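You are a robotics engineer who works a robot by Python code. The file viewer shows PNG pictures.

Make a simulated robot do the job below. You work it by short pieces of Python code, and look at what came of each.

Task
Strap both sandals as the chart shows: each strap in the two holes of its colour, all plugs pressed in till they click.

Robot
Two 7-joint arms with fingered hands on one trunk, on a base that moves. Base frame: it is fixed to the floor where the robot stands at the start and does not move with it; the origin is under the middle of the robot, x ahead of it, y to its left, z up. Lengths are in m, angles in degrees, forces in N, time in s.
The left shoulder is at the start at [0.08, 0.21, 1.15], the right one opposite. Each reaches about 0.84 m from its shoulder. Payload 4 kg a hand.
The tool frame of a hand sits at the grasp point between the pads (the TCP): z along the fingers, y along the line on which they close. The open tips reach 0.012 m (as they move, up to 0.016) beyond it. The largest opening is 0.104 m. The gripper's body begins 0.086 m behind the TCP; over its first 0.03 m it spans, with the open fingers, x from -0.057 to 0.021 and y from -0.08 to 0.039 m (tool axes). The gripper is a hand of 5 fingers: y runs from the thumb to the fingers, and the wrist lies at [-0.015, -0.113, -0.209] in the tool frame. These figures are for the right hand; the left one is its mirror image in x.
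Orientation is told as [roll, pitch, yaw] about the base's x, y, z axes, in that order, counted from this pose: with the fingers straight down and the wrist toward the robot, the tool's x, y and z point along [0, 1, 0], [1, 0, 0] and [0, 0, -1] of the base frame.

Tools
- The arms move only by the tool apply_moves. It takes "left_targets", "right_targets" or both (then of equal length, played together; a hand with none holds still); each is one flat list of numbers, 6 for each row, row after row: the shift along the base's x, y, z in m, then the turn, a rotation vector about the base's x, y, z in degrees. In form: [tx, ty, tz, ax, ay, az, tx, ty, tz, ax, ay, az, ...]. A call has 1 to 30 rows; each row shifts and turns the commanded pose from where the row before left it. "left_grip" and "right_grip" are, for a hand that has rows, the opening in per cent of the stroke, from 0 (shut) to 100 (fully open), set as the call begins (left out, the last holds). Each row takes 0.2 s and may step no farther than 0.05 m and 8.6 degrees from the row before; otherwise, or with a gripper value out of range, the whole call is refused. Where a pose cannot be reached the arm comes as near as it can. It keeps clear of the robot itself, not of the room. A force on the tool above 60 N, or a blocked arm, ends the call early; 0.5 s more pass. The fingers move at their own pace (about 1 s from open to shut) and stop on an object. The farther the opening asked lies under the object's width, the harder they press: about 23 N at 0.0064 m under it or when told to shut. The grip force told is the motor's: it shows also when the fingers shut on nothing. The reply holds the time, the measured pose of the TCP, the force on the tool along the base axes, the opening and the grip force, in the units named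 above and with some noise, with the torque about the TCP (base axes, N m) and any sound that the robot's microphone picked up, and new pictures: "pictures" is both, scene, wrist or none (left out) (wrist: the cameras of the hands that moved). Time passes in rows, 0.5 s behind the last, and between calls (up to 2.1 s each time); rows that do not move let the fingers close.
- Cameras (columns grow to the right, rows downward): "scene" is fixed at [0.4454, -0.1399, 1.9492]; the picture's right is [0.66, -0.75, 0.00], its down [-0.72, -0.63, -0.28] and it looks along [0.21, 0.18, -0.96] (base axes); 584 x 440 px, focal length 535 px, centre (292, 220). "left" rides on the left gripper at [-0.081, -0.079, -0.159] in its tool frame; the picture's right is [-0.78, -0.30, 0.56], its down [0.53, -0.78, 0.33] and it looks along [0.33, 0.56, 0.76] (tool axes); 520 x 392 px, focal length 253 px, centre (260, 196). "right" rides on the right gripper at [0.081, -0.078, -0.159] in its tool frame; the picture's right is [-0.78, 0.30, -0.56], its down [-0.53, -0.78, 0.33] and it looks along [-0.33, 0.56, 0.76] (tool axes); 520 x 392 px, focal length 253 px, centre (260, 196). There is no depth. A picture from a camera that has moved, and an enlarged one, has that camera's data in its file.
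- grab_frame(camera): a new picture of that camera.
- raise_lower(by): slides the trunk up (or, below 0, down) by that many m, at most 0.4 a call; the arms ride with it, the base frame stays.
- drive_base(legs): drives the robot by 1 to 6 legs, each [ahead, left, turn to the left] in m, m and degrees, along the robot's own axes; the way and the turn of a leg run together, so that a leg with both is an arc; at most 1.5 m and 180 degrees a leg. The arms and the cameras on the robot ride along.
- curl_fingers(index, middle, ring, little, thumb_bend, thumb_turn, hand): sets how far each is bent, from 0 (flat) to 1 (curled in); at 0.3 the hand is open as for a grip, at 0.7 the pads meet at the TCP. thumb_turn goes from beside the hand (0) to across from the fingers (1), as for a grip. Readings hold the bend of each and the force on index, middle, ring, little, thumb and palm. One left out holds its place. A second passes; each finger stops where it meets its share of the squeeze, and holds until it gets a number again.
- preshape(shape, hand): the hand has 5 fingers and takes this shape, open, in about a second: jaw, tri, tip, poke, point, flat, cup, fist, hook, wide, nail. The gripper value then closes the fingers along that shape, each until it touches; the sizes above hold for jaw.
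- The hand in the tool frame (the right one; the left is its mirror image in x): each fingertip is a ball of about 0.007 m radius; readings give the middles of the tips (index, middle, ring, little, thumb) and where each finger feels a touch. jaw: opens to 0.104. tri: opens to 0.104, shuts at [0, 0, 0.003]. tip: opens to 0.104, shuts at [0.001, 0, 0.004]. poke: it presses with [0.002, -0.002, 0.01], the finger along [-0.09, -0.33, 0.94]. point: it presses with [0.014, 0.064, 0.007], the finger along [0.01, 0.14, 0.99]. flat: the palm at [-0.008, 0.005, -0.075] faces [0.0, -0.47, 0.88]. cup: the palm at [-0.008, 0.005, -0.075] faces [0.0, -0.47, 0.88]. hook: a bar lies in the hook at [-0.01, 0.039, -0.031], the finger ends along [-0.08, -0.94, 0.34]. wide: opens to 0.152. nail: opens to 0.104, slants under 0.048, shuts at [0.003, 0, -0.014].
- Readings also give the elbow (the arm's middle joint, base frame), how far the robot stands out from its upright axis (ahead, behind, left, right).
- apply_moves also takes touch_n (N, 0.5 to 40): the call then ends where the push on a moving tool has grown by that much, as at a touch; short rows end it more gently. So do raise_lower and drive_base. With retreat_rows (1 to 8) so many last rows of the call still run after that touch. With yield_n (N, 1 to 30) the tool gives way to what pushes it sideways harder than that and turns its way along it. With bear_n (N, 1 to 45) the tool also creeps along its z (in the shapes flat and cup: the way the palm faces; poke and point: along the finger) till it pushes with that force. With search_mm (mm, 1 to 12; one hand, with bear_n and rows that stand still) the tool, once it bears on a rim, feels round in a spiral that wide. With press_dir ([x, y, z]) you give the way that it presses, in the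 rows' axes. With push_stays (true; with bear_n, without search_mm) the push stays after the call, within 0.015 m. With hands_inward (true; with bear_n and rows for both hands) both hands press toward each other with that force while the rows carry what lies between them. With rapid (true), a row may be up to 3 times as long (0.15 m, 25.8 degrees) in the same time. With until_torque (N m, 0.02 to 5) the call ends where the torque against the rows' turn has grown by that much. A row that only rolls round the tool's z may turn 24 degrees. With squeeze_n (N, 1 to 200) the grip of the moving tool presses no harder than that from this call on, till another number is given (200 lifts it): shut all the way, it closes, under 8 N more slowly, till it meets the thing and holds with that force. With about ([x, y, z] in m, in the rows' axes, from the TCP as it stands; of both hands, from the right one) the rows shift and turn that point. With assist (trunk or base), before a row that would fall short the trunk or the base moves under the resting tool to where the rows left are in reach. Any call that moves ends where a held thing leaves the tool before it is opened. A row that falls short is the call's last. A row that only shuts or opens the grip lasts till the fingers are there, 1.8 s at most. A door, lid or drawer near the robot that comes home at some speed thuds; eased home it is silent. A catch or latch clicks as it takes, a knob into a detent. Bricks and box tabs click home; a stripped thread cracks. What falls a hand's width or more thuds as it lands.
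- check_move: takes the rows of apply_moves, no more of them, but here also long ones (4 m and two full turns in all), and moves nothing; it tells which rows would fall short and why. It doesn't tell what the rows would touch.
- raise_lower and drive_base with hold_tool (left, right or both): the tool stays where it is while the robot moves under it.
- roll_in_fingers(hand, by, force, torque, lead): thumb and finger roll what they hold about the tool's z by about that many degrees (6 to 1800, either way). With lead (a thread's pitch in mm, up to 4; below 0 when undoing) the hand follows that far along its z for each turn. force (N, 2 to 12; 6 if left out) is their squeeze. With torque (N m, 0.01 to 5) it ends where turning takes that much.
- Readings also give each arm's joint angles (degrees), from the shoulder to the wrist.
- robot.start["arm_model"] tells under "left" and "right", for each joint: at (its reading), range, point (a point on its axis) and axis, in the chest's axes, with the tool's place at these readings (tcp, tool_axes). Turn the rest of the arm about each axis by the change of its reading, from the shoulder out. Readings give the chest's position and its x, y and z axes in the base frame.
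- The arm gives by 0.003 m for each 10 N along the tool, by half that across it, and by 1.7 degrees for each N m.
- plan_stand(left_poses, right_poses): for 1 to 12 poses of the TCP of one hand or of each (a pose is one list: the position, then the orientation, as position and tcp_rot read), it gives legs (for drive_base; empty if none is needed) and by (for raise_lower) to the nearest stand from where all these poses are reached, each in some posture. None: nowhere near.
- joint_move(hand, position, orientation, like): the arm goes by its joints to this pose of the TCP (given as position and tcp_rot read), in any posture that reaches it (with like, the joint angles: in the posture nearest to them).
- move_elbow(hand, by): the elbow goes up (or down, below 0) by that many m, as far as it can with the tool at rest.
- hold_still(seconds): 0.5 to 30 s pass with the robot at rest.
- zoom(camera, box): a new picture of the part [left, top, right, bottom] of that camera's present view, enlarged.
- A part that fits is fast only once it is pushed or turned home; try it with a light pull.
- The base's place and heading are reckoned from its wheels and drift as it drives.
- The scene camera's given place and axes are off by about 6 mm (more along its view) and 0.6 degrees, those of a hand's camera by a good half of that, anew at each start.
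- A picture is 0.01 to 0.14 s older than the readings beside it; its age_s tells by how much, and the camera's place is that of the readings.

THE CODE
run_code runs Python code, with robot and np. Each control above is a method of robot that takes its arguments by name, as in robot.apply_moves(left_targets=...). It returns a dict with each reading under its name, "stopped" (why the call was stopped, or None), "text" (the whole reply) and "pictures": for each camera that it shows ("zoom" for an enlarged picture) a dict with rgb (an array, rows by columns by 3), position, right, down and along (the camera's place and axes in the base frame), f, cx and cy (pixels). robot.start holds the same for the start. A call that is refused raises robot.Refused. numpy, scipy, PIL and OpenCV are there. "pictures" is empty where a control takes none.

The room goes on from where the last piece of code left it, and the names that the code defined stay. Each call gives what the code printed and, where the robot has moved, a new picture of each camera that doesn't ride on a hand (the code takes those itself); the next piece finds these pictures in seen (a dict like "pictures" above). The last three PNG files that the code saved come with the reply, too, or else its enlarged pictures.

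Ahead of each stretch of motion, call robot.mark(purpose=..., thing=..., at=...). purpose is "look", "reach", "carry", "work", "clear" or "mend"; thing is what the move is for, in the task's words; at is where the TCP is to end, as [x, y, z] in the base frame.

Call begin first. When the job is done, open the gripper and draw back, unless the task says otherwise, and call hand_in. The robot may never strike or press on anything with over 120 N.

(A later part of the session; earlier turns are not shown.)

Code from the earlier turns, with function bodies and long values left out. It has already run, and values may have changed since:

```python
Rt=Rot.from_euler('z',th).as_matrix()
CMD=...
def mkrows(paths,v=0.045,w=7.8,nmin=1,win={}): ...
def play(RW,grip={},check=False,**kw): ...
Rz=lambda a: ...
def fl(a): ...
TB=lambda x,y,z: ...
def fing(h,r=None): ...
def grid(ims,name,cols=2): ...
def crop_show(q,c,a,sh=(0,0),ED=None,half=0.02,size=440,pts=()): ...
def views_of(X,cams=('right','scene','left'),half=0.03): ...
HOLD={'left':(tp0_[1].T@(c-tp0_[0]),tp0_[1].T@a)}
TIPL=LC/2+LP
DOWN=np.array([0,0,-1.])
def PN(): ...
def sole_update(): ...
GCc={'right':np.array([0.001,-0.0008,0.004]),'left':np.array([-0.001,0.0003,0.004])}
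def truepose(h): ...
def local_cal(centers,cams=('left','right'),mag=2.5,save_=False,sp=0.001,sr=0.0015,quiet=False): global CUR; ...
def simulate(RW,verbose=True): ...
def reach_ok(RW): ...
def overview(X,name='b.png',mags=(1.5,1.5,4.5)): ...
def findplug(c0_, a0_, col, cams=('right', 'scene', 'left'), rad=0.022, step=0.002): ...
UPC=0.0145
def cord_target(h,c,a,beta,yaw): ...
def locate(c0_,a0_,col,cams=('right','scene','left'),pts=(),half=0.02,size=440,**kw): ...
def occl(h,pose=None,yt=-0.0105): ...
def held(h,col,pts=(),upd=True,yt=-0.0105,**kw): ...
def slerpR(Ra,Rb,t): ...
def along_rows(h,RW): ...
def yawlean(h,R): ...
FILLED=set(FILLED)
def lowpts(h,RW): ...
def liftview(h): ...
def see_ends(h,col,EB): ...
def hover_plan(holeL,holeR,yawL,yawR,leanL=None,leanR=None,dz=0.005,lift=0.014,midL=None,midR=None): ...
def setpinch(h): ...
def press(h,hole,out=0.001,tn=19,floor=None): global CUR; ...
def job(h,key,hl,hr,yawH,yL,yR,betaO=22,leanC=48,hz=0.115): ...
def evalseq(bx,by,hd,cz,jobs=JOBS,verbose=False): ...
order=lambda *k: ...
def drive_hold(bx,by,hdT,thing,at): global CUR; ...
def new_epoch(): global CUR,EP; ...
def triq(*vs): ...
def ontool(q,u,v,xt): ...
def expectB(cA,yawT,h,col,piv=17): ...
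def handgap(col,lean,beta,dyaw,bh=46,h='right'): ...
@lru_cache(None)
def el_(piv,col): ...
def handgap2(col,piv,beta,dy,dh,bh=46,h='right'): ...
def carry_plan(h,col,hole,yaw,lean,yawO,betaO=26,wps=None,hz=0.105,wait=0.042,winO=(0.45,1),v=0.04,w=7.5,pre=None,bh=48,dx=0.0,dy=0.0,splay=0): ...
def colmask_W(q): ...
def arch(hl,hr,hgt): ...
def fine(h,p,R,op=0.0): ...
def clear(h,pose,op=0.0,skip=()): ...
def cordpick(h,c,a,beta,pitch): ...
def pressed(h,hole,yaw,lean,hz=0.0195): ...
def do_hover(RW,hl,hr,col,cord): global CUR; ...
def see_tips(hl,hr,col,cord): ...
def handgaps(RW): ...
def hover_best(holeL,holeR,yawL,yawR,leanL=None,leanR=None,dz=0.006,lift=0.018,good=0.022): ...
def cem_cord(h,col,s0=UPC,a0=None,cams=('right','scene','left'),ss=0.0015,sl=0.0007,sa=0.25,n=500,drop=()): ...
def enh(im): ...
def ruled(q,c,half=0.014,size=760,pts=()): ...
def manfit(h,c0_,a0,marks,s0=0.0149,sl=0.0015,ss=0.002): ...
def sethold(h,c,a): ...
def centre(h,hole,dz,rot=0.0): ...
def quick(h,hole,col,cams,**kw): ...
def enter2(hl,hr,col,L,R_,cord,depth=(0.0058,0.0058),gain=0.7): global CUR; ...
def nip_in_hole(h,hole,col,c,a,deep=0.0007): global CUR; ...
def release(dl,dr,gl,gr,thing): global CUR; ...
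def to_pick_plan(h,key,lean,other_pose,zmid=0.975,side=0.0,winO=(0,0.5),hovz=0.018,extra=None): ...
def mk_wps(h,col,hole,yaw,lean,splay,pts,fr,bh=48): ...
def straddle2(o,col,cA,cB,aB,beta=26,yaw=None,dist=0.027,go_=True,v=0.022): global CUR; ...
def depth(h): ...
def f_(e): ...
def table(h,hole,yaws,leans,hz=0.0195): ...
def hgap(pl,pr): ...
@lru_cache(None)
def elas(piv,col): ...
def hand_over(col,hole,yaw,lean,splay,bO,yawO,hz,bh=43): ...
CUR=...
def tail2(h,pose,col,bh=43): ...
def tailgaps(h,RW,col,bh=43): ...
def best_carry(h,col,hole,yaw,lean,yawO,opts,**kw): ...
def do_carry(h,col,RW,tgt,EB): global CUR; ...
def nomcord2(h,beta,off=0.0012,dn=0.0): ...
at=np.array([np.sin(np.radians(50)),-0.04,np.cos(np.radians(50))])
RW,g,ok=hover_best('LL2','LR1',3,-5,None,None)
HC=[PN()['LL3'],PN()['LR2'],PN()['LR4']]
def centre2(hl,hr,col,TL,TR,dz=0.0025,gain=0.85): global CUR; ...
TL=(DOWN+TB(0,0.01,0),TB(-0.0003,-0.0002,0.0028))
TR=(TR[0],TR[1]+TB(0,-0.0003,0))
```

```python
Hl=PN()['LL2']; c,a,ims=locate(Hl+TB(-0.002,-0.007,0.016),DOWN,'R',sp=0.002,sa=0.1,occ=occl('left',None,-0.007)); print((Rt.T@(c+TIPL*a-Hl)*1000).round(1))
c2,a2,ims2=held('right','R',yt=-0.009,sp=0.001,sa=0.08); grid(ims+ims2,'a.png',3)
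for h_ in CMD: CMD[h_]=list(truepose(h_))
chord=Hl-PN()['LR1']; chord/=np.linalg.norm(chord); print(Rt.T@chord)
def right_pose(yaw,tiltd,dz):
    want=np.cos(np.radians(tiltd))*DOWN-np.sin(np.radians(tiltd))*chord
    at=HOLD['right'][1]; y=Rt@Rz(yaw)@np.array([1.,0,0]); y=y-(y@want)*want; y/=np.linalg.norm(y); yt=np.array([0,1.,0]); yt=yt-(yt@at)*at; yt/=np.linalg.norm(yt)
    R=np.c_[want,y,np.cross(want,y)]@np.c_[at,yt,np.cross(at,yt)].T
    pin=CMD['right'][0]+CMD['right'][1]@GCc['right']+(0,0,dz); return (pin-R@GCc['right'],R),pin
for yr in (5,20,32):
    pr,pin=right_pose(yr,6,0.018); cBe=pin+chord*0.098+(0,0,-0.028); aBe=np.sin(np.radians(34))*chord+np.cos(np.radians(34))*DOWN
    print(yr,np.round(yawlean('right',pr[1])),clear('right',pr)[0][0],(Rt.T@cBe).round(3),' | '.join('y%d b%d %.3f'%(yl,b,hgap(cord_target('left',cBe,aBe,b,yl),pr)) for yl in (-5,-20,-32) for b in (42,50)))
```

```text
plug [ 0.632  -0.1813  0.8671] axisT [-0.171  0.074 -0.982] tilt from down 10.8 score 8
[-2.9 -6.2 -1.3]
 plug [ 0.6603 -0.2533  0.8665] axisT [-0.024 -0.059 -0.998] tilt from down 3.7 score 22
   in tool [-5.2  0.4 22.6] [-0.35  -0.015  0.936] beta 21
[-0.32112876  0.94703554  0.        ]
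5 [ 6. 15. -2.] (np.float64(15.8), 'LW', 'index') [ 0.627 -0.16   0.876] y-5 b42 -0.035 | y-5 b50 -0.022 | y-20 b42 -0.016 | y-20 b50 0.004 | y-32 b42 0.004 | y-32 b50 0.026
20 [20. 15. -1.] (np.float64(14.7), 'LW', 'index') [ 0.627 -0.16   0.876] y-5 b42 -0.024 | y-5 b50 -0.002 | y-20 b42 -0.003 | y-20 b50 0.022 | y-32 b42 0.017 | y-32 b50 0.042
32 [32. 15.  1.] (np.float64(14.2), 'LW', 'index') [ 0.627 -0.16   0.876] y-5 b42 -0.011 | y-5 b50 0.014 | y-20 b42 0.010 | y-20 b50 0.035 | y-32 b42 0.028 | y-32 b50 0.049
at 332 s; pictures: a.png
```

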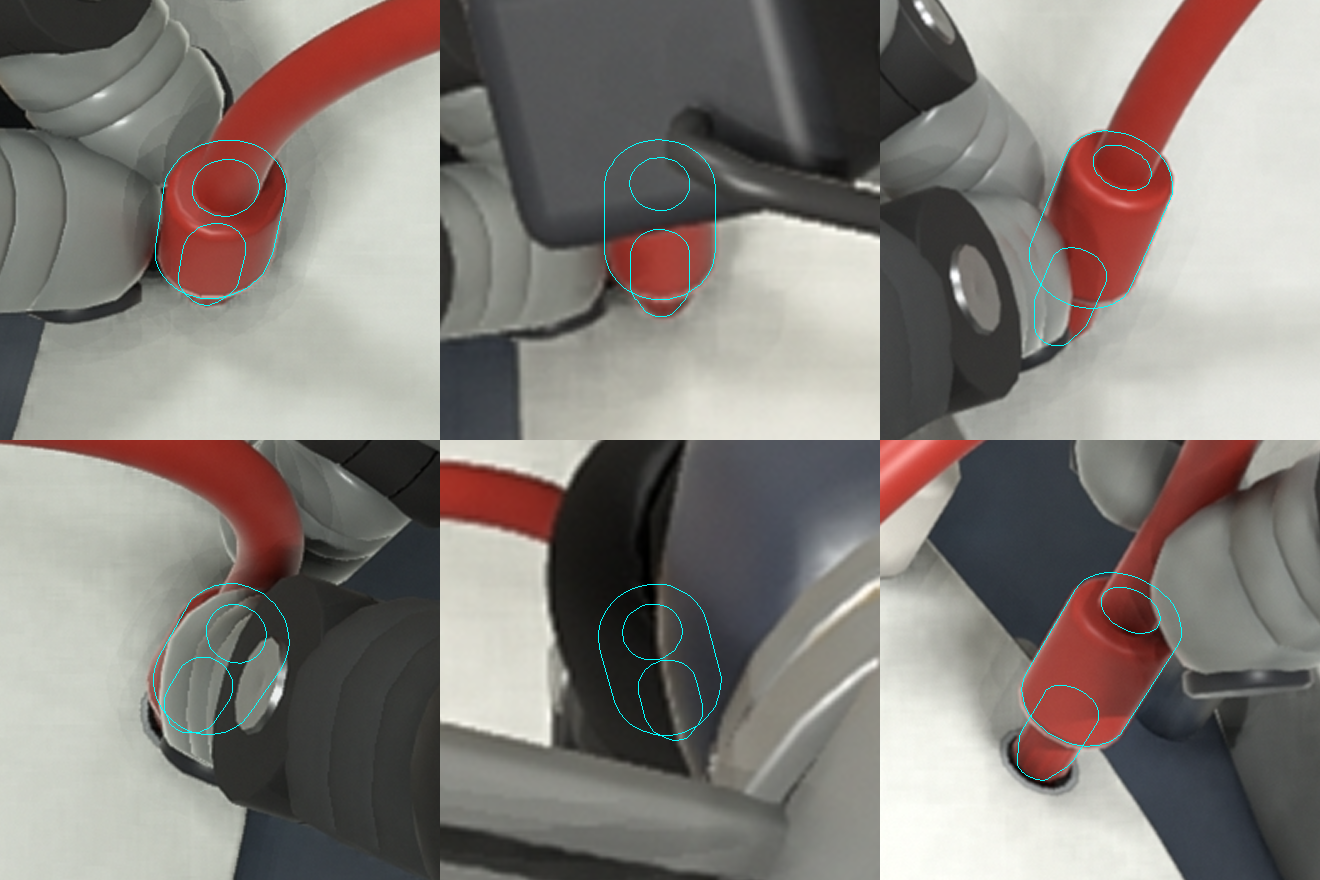

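```python
pr,pin=right_pose(24,6,0.018); cBe=pin+chord*0.098+(0,0,-0.028); aBe=np.sin(np.radians(34))*chord+np.cos(np.radians(34))*DOWN
gp=cord_target('left',cBe,aBe,47,-24); wl=(gp[0]+chord*0.006+(0,0,0.004),gp[1])
RW=mkrows({'left':[(CMD['left'][0]*0.5+wl[0]*0.5+chord*0.003,slerpR(CMD['left'][1],wl[1],0.35)),wl],'right':[pr]},v=0.015,w=6.5,win={'right':(0,0.7)})
print(np.round(yawlean('left',wl[1])),handgaps(RW).round(3),{k:[clear(k,p_,9 if k=='left' else 0)[0][0][0] for p_ in along_rows(k,RW)] for k in RW})
g=simulate(RW); ok=reach_ok(RW)
if g>0.018 and ok:
    robot.mark(purpose='mend',thing='free end of the red strap, which slid out of the pinch',at=fl(wl[0]))
    play(RW,{'left':20}); CUR={}; local_cal(HC)
    cB0=findplug(cBe,aBe,'R',rad=0.026); print((Rt.T@cB0).round(4))
    c,a,ims=locate(cB0,aBe,'R',sa=0.2,occ=occl('left',None,-0.018)); grid(ims,'a.png',3); overview((cBe+pin)/2)
```

```text
[-7. 18. 21.] [0.055 0.057 0.059 0.06  0.056 0.048 0.038 0.03  0.027] {'left': [np.float64(24.7), np.float64(25.3), np.float64(26.3), np.float64(26.2), np.float64(25.0), np.float64(23.6), np.float64(22.2), np.float64(21.0), np.float64(20.5)], 'right': [np.float64(10.1), np.float64(10.6), np.float64(11.2), np.float64(12.4), np.float64(13.6), np.float64(14.4), np.float64(14.5), np.float64(14.5), np.float64(14.5)]}
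  sim left 9 rows q [39, 57, -56, 85, 58, -92, 30] err 0.0000 margin 23 elbow [0.39 0.09 0.98] gaps: table 0.053 post 0.614 shelf 0.604
  sim right 9 rows q [16, 84, -92, 74, 77, -48, 35] err 0.0000 margin 40 elbow [ 0.41 -0.61  1.12] gaps: table 0.105 post 0.110 shelf 0.138
  arm-arm gap min 0.027 at row 8, end 0.027
t 334.0 stopped: None {}
  left T [ 0.6287 -0.1619  0.8973] err mm [-0.8 -2.   1.8] deg 0.4 F [-0.3  0.2 -0.1] w 0.0194 gf 0.1 elbow [0.39 0.08 0.98] q [39, 56, -54, 86, 57, -94, 30]
  right T [ 0.6614 -0.256   0.9074] err mm [ 0.7 -2.  -0.3] deg 0.2 F [-0.7 -0.  -0.8] w 0.0002 gf 6.5 elbow [ 0.41 -0.61  1.12] q [16, 84, -91, 75, 76, -48, 36]
  | left joints allow a turn about the tool's z of: [100.0, -120.0] | right joints allow a turn about the tool's z of: [110.0, -80.0] | stops so far: 1
   corr left 4 holes [-1.  -0.2  0.3] rms 0.34 | right 5 holes [ 0.  -0.7  1.3] rms 0.41
[ 0.6313 -0.1577  0.8741]
 plug [ 0.6305 -0.157   0.8723] axisT [-0.212  0.425 -0.88 ] tilt from down 28.4 score 1
at 335 s; pictures: scene, a.png, b.png
```

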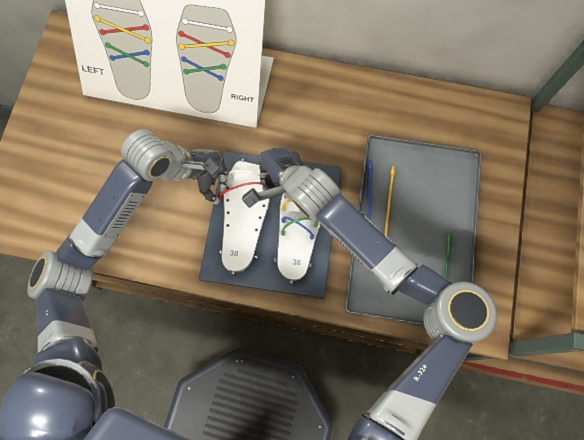

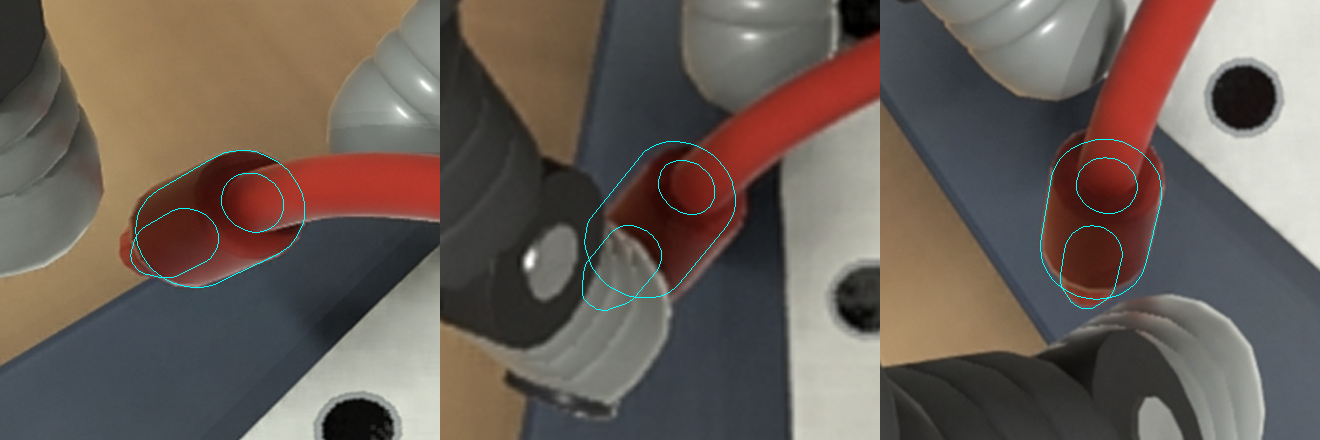

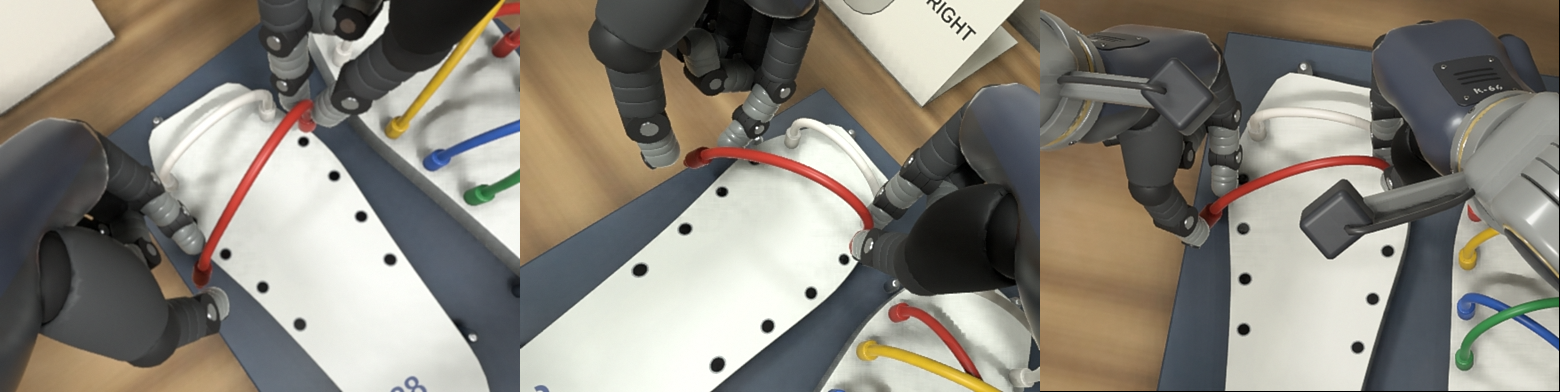

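```python
o='left'; local_cal(HC); c,a,ims=locate(c,aBe,'R',sp=0.0015,sa=0.1,occ=occl(o,None,-0.018))
def to_cord(o,col,c,a,dirn,deep=0.0011,g=15,dn=0.0005):
    global CUR
    tp,tR=truepose(o); perp=-dirn-(-dirn@a)*a; perp/=np.linalg.norm(perp)
    e=c-(UPC-dn)*a+perp*deep-(tp+tR@GCc[o]); print('   move',(Rt.T@e*1000).round(1))
    play({o:np.array([np.r_[e*0.6,0,0,0],np.r_[e*0.4,0,0,0]])},{o:g}); CUR={}; local_cal(HC)
    c,a,ims=locate(c,a,col,occ=occl(o,None,-0.016),sp=0.001,sa=0.08)
    tp,tR=truepose(o); pin=tp+tR@GCc[o]; e=c-UPC*a-pin; at=tR.T@a; s=-1 if o=='right' else 1; b=np.arctan2(abs(at[0]),at[2]); pe=np.array([-s*np.cos(b),0,np.sin(b)]); et=tR.T@e
    print('   cord - pinch: along %.1f toward tips %.1f side %.1f beta %.0f'%(et@at*1000,et@pe*1000,et[1]*1000,np.degrees(b)),at.round(2))
    grid(ims+[crop_show(q,c-UPC*a,None,pts=[pin,c-UPC*a]) for q in views_of(c-UPC*a)],'a.png',3); return c,a,e
c,a,e=to_cord('left','R',c,a,chord)
```

```text
corr left 5 holes [ 0.2  0.5 -0.3] rms 0.18 | right 5 holes [ 0.  -0.7  1.3] rms 0.41
 plug [ 0.6294 -0.1584  0.8754] axisT [-0.224  0.452 -0.863] tilt from down 30.3 score 16
   move [ 4.8 -3.5 -5.3]
t 335.7 stopped: None {}
  left T [ 0.6337 -0.1645  0.8918] err mm [-0.6 -1.   1.6] deg 0.4 F [ 0.1 -0.2 -0.2] w 0.0167 gf 5.3 elbow [0.39 0.08 0.97] q [38, 56, -55, 85, 56, -92, 30]
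  | left joints allow a turn about the tool's z of: [100.0, -120.0] | stops so far: 1
   corr left 5 holes [-1.2 -0.  -0.4] rms 0.36 | right 5 holes [-0.  -0.7  1.3] rms 0.44
 plug [ 0.631  -0.1573  0.8759] axisT [-0.295  0.474 -0.83 ] tilt from down 33.9 score 1
   cord - pinch: along -0.7 toward tips -3.3 side 1.3 beta 42 [ 0.67 -0.09  0.74]
at 336 s; pictures: scene, a.png
```

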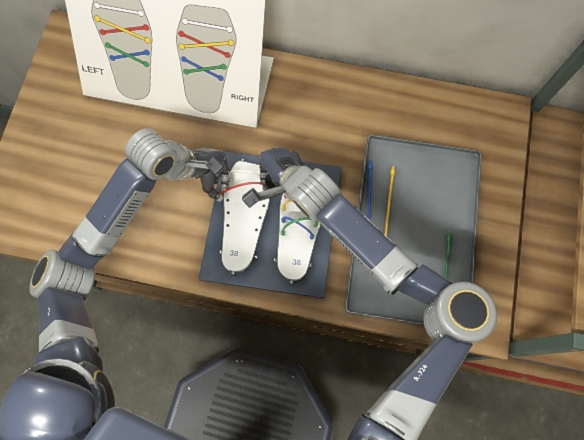

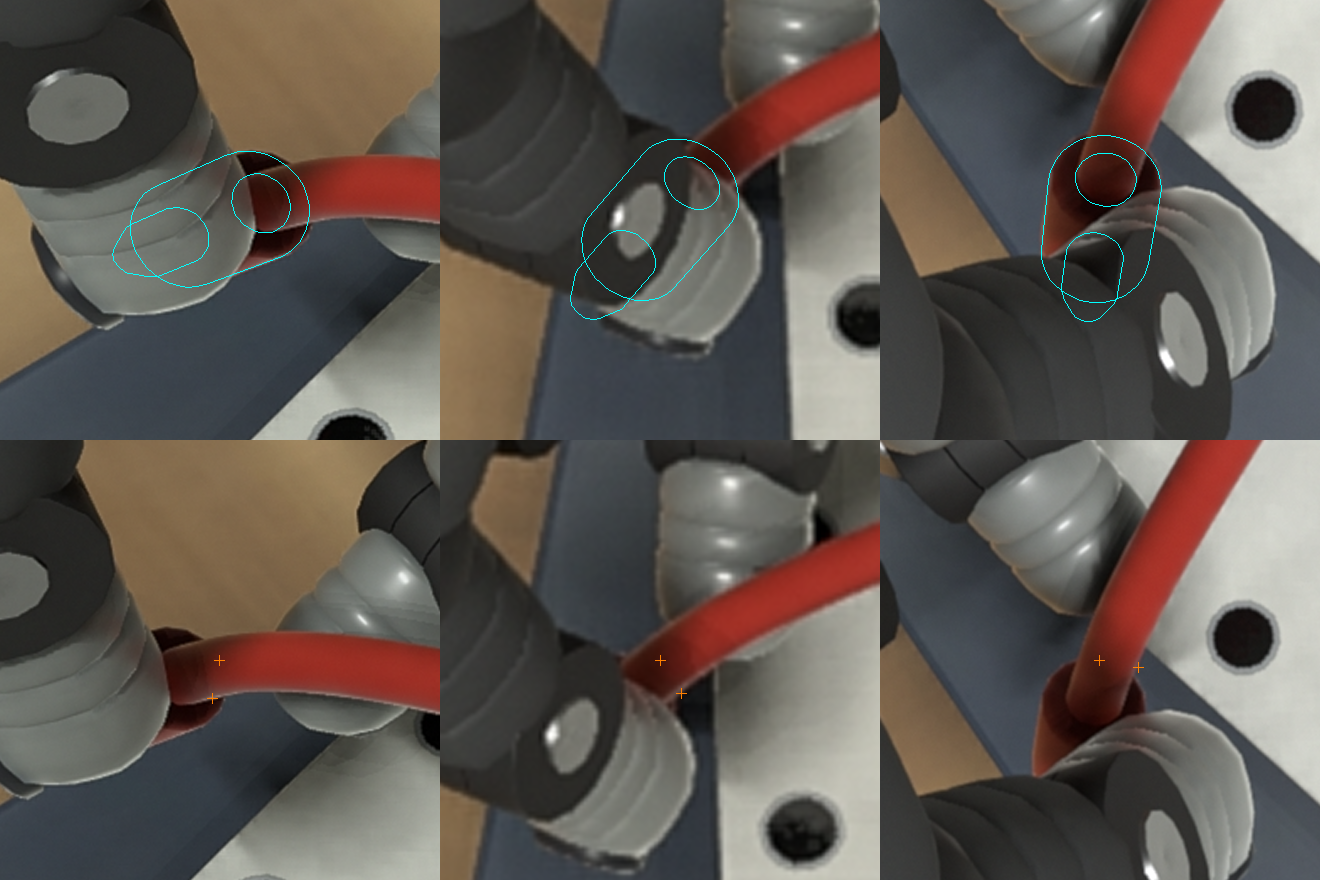

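```python
def pinch_now(o,col,m):
    global CUR
    play({o:np.array([np.r_[m,0,0,0],np.zeros(6),np.zeros(6)])},{o:0},squeeze_n=6); CUR={}; fing(o); local_cal(HC,quiet=True); setpinch(o)
    tp,tR=truepose(o); pin=tp+tR@GCc[o]; grid([crop_show(q,pin,None,pts=[pin],size=480,half=0.02) for q in views_of(pin)],'a.png',3)
local_cal(HC); c,a,ims=locate(c,a,'R',occ=occl(o,None,-0.016),sp=0.001,sa=0.05); tp,tR=truepose(o); e2=c-UPC*a-(tp+tR@GCc[o]); print((Rt.T@e*1000).round(1),(Rt.T@e2*1000).round(1))
pinch_now('left','R',e2*0.6+a*0.0005)
```

```text
corr left 5 holes [-1.2 -0.  -0.4] rms 0.36 | right 5 holes [-0.  -0.7  1.3] rms 0.44
 plug [ 0.6309 -0.1573  0.8759] axisT [-0.303  0.478 -0.825] tilt from down 34.5 score 7
[2.5 2.3 1.2] [2.6 2.3 1.2]
t 336.8 stopped: None {}
  left T [ 0.6364 -0.164   0.891 ] err mm [ 0.8 -2.1  0.5] deg 0.6 F [-0.   0.5  0.7] w 0.0002 gf 5.7 elbow [0.39 0.08 0.97] q [38, 56, -54, 84, 57, -92, 30]
  | left joints allow a turn about the tool's z of: [100.0, -110.0] | stops so far: 1
   idx [-1.2  5.6  4.7] thumb [  0.5 -10.2   4.6] forces [0.1, 0.0, 0.0, 0.0, 0.1, 0.0] []
   pinch y left -1.1
at 337 s; pictures: scene, a.png
```

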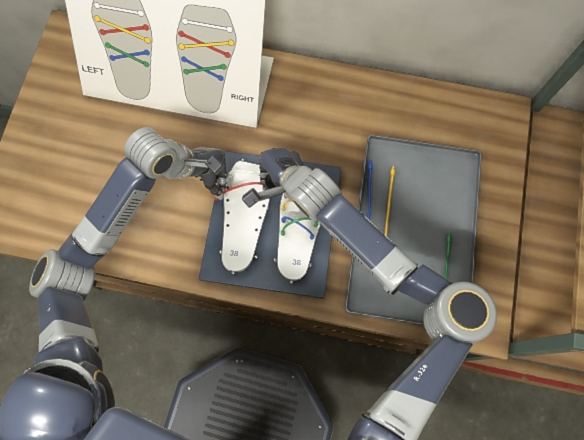

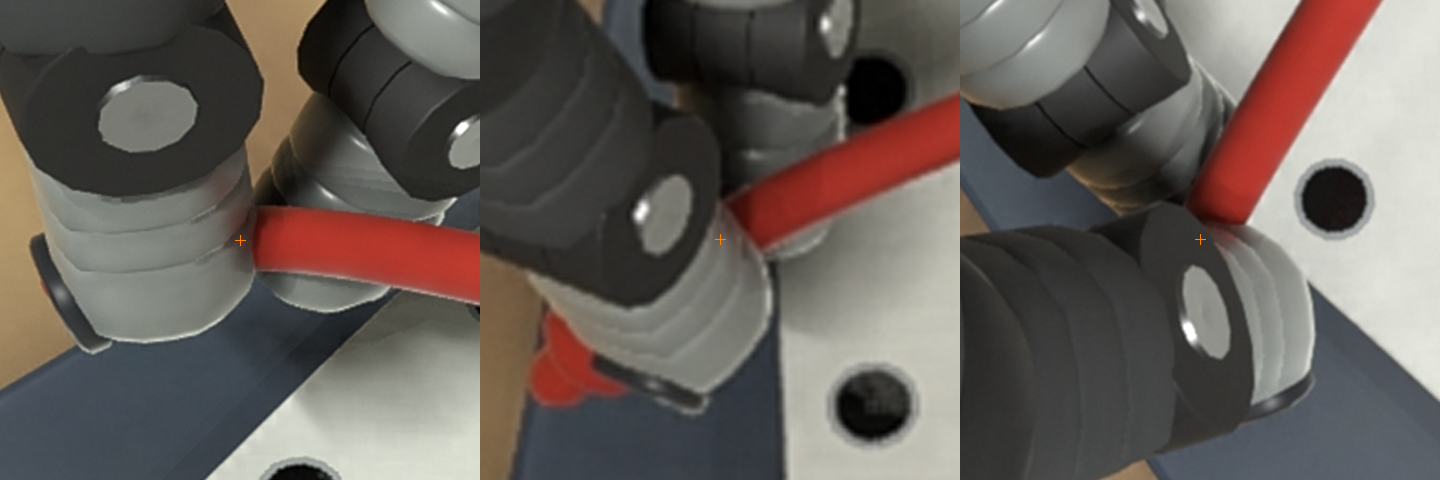

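```python
nomcord2('left',42,0.0003,0.001)
RW,g,ok=hover_best('LL2','LR1',-14,-5,None,None,dz=0.005,lift=0.005); print(g,ok)
if g>0.018 and ok:
    robot.mark(purpose='mend',thing='bring the red plugs back over their holes',at=fl(along_rows('left',RW)[-1][0]))
    play(RW); CUR={}; fing('left'); fing('right'); sole_update(); local_cal(HC); TL,TR=see_tips('LL2','LR1','R','both')
```

```text
timing (0.5, 0.5, 0, 0) gap 0.031 L [-14.  42.  -0.] R [-5. 21. -1.]
   left plug tips [[0.627, -0.152, 0.86], [0.628, -0.159, 0.86], [0.63, -0.166, 0.861], [0.632, -0.173, 0.862]] arch gap (np.float64(16.1), 'LW', 'index')
   right plug tips [[0.662, -0.255, 0.867], [0.661, -0.254, 0.866], [0.66, -0.254, 0.864], [0.659, -0.254, 0.862]] arch gap (np.float64(13.5), 'LW', 'index')
  sim left 8 rows q [51, 35, -49, 92, 64, -73, 15] err 0.0000 margin 24 elbow [0.3  0.07 0.9 ] gaps: table 0.048 post 0.618 shelf 0.607
  sim right 8 rows q [16, 82, -94, 84, 49, -56, 86] err 0.0000 margin 40 elbow [ 0.41 -0.61  1.11] gaps: table 0.112 post 0.106 shelf 0.134
  arm-arm gap min 0.031 at row 0, end 0.049
0.030996385514635624 True
t 339.1 stopped: None {}
  left T [ 0.6321 -0.17    0.8916] err mm [-2.   0.6  0.2] deg 0.4 F [-0.1 -0.   0.2] w 0.0002 gf 5.3 elbow [0.3  0.06 0.9 ] q [52, 35, -49, 94, 64, -74, 15]
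  right T [ 0.6565 -0.2559  0.8968] err mm [-1.6  0.6  0.2] deg 0.3 F [0.8 0.1 0.2] w 0.0002 gf 5.8 elbow [ 0.41 -0.61  1.11] q [16, 82, -94, 85, 48, -57, 86]
  | left joints allow a turn about the tool's z of: [120.0, -170.0] | right joints allow a turn about the tool's z of: [110.0, -30.0] | stops so far: 1
   idx [-1.8  6.4  5.1] thumb [-1.2 -9.5  3.8] forces [0.1, 0.0, 0.2, 0.0, 0.1, 0.0] []
   idx [0.8 6.6 4.7] thumb [-0.2 -9.1  4. ] forces [0.0, 0.0, 0.0, 0.0, 0.0, 0.1] []
   soles {'L': [-0.3, -1.5, np.float64(-0.85), 4], 'R': [-0.8, -0.4, np.float64(-0.22), 0]}
   corr left 6 holes [-0.2  0.3  0.3] rms 0.18 | right 5 holes [-0.5  0.6  0.7] rms 0.29
 plug [ 0.6307 -0.1694  0.8737] axisT [-0.014  0.017 -1.   ] tilt from down 1.3 score -15
   in tool [11.5 -2.2 14.1] [ 0.674 -0.015  0.739] beta 42
   tip - hole LL2 [-1.7  4.7  5. ]
 plug [ 0.658  -0.2521  0.8736] axisT [-0.043  0.038 -0.998] tilt from down 3.3 score 23
   in tool [-4.9  0.1 22.8] [-0.315 -0.062  0.947] beta 18
   tip - hole LR1 [-1.9  2.1  5.1]
at 339 s; pictures: scene, a.png, b.png
```

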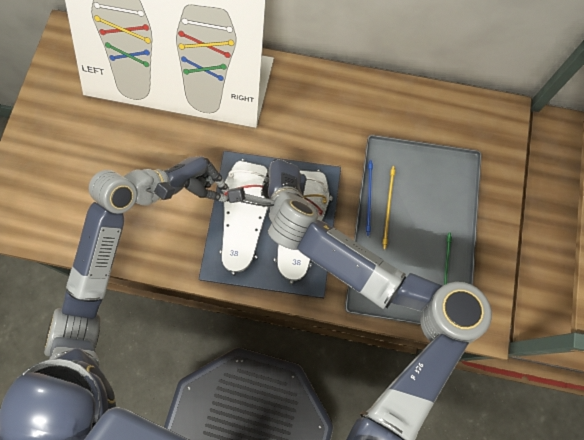

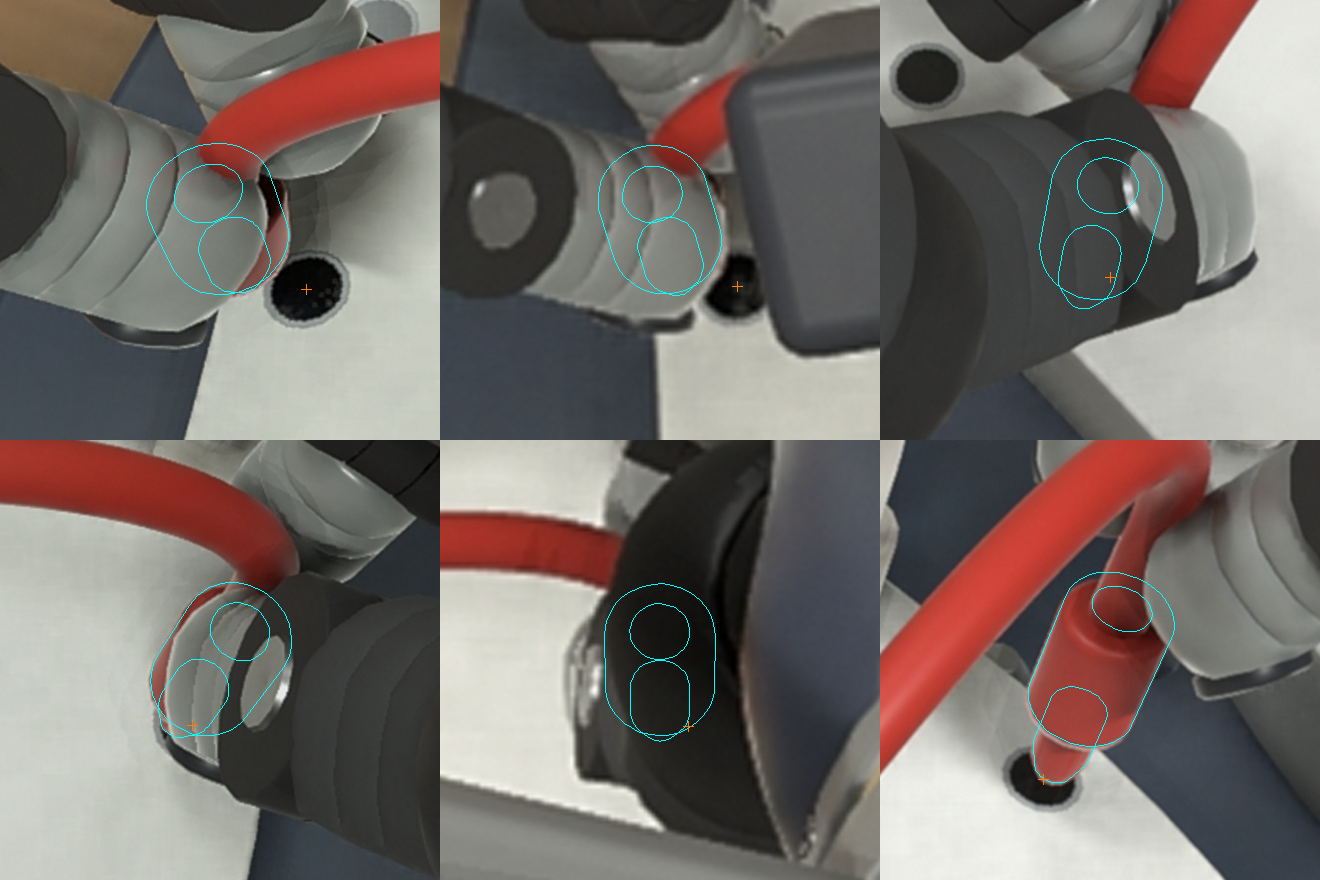

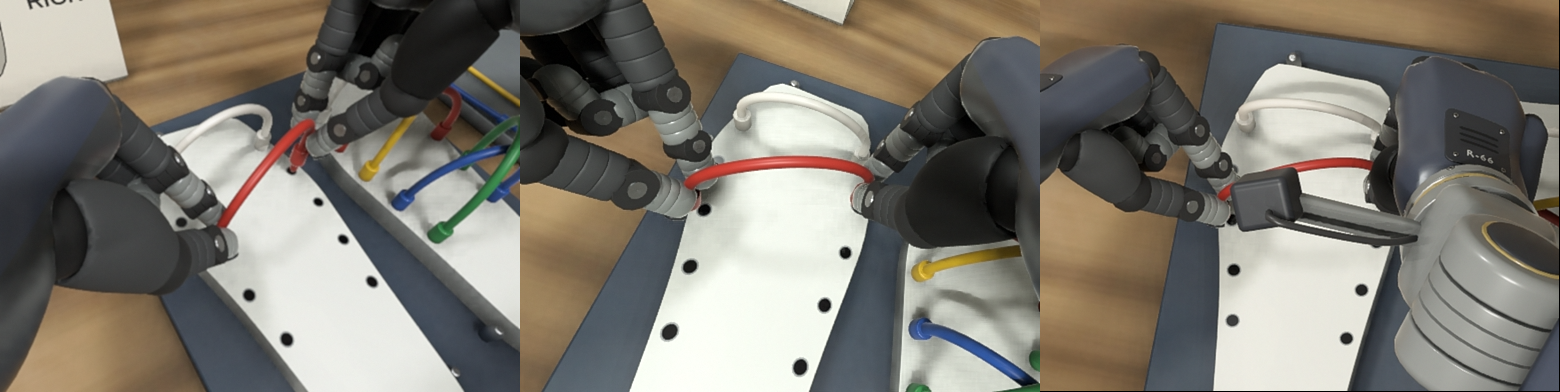

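```python
tp,tR=truepose('left'); pinL=tp+tR@GCc['left']; print((Rt.T@(pinL-Hl)*1000).round(1)); c0_=pinL+(0,0,-0.015)
V=views_of(c0_); RU=[ruled(q,c0_,half=0.016,size=640) for q in V]; grid([r_[0] for r_ in RU[:2]],'a.png',2)
```

```text
[-1.   1.6 37.2]
at 339 s; pictures: a.png
```

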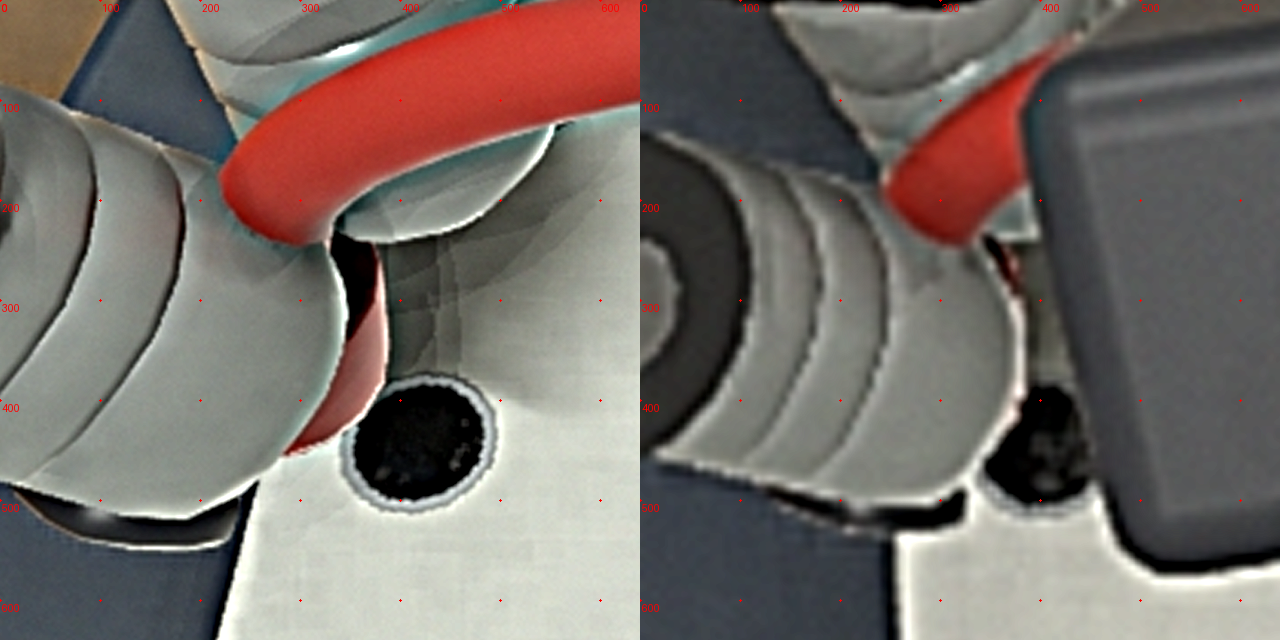

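```python
marks=[(RU[0][1],{'collar':[(378,250),(384,300),(387,345),(382,385),(360,418),(325,442),(290,455)]}),(RU[1][1],{'collar':[(1016-640,262),(1021-640,300),(1023-640,375),(1008-640,420)]})]
cL,aL=manfit('left',c0_,DOWN+TB(0,0.1,0),marks,s0=0.016,sl=0.0008,ss=0.0015); print((Rt.T@(cL+TIPL*aL-Hl)*1000).round(1))
grid([crop_show(q,cL,aL,pts=[Hl,pinL],size=560,half=0.016) for q in V[:2]],'a.png',2)
```

```text
left [ 0.6304 -0.1704  0.8745] axisT [-0.026  0.104 -0.994] tilt from down 6.2 beta 47 res [-0.3 -0.3 -0.3  0.  -0.  -0.5 -0.3  0.1  0.2  0.5  0.5 -0.6  0.6 -0.1
 -0.1] tip sd mm [0.6 0.5 1.1]
[-2.2  5.1  6. ]
at 339 s; pictures: a.png
```

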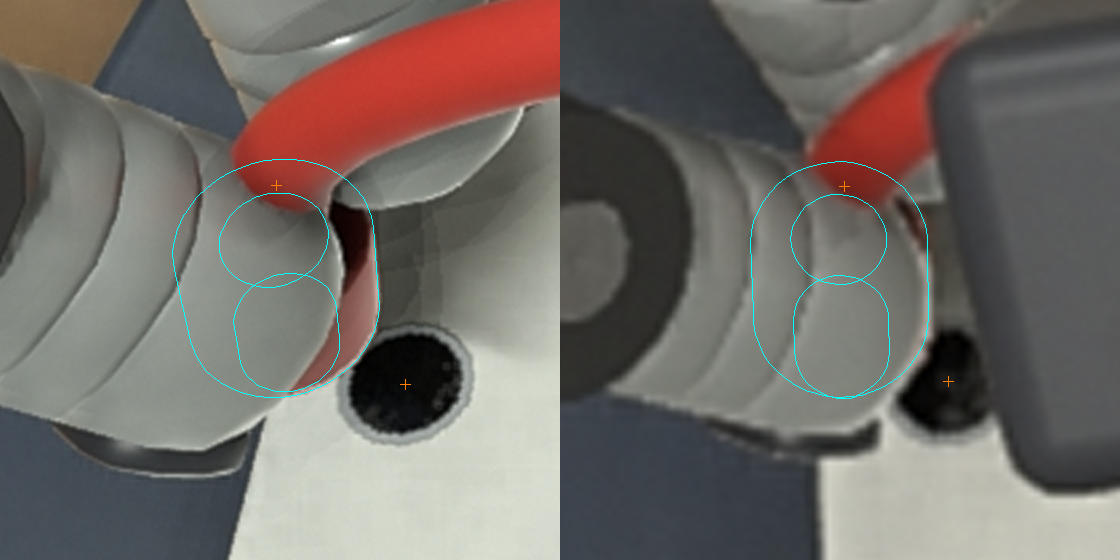

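```python
sethold('left',cL,aL); TL=(aL,cL+TIPL*aL-Hl)
RW={}
for h,(a_,d_) in (('left',TL),('right',TR)):
    m=np.r_[-d_[:2]*0.85,0.0028-d_[2],0,0,0]; RW[h]=np.array([m*0.55,m*0.45])
play(RW); CUR={}; local_cal(HC)
cR,aR,VR,imR=quick('right','LR1','R',('left','right'),sp=0.0012,sa=0.08); sethold('right',cR,aR)
tp,tR=truepose('left'); pinL=tp+tR@GCc['left']; cL=tp+tR@HOLD['left'][0]; aL=tR@HOLD['left'][1]; print('left predicted',(Rt.T@(cL+TIPL*aL-Hl)*1000).round(1),(Rt.T@(pinL-Hl)*1000).round(1))
V=views_of(cL); RU=[ruled(q,cL,half=0.016,size=520) for q in V]
grid([crop_show(q,cL,aL,pts=[Hl,pinL],size=520,half=0.016) for q in V[:2]]+[crop_show(VR[-1],cR,aR,pts=[PN()['LR1']],size=520,half=0.016)]+[r_[0] for r_ in RU[:2]]+[crop_show(VR[0],cR,aR,pts=[PN()['LR1']],size=520,half=0.016)],'a.png',3)
```

```text
t 339.8 stopped: None {}
  left T [ 0.6355 -0.1746  0.8859] err mm [-0.5  0.3 -2.4] deg 0.4 F [-1.5 -0.2  0.3] w 0.0002 gf 6.1 elbow [0.3  0.06 0.9 ] q [51, 35, -50, 93, 63, -73, 15]
  right T [ 0.6578 -0.2587  0.8958] err mm [-1.9 -0.4  1.4] deg 0.5 F [ 0.7 -0.1  0.5] w 0.0002 gf 6.0 elbow [ 0.41 -0.61  1.11] q [16, 81, -94, 85, 48, -57, 86]
  | left joints allow a turn about the tool's z of: [120.0, -170.0] | right joints allow a turn about the tool's z of: [110.0, -30.0] | stops so far: 1
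   corr left 5 holes [-0.2 -0.2 -0.6] rms 0.19 | right 5 holes [ 0.7 -0.2  0.7] rms 0.27
   right predicted tip [-0.3 -0.4  3.6] fit tip [-0.5 -0.3  3.7] axisT [-0.047  0.041 -0.998] tilt from down 3.6 25
left predicted [-0.1  0.2  1.5] [ 1.  -3.4 32.7]
at 340 s; pictures: scene, a.png
```

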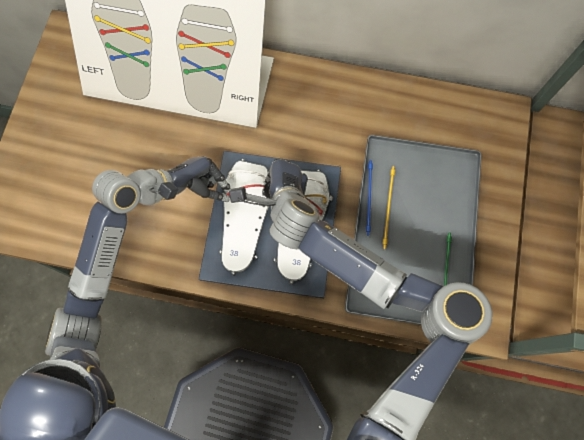

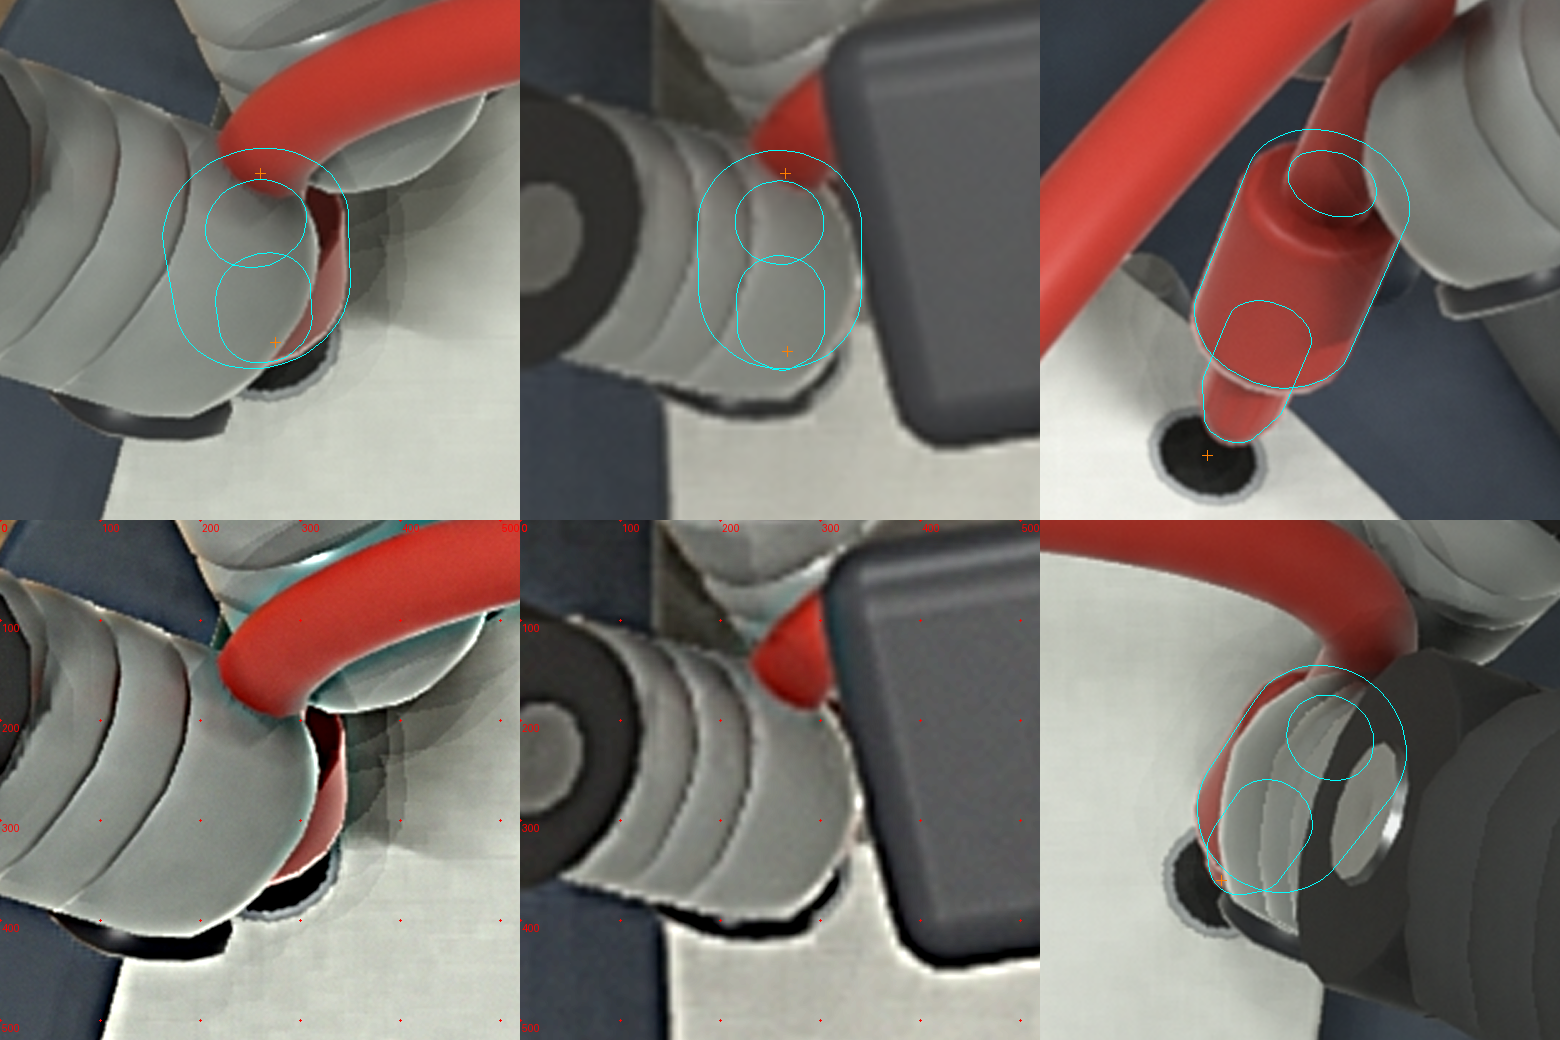

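```python
TL=(aL,TB(0.0,0.0004,0.002)); TR=(aR,cR+TIPL*aR-PN()['LR1'])
enter2('LL2','LR1','R',TL,TR,'both',depth=(0.0058,0.0060))
```

```text
t 341.3 stopped: None {}
  left T [ 0.6342 -0.1732  0.8816] err mm [-1.1 -0.3  1.1] deg 0.3 F [ 1.  -0.3  3. ] w 0.0002 gf 5.0 elbow [0.29 0.06 0.9 ] q [52, 34, -50, 92, 63, -73, 14]
  right T [ 0.6578 -0.2595  0.8876] err mm [-1.3 -2.3  2.9] deg 0.4 F [ 0.2 -0.5  3.9] w 0.0002 gf 6.4 elbow [ 0.41 -0.61  1.1 ] q [16, 80, -95, 84, 47, -56, 87]
  | left joints allow a turn about the tool's z of: [120.0, -170.0] | right joints allow a turn about the tool's z of: [110.0, -30.0] | stops so far: 1
   corr left 6 holes [-0.1  0.3 -0.6] rms 0.24 | right 5 holes [ 0.  -0.   1.7] rms 0.47
   idx [-1.2  5.6  4.9] thumb [ 0.5 -8.7  4.1] forces [0.0, 0.1, 0.1, 0.0, 0.3, 0.1] []
   idx [0.8 6.6 4.7] thumb [-0.2 -9.1  4. ] forces [0.1, 0.0, 0.0, 0.1, 0.1, 0.0] []
   left pinch-hole [ 0.7 -2.1 26.7] rigid tip [-0.5  1.5 -4.5]
   right pinch-hole [-1.5 -1.6 31.2] rigid tip [-0.7  0.  -4.6]
at 341 s; pictures: scene, a.png
```

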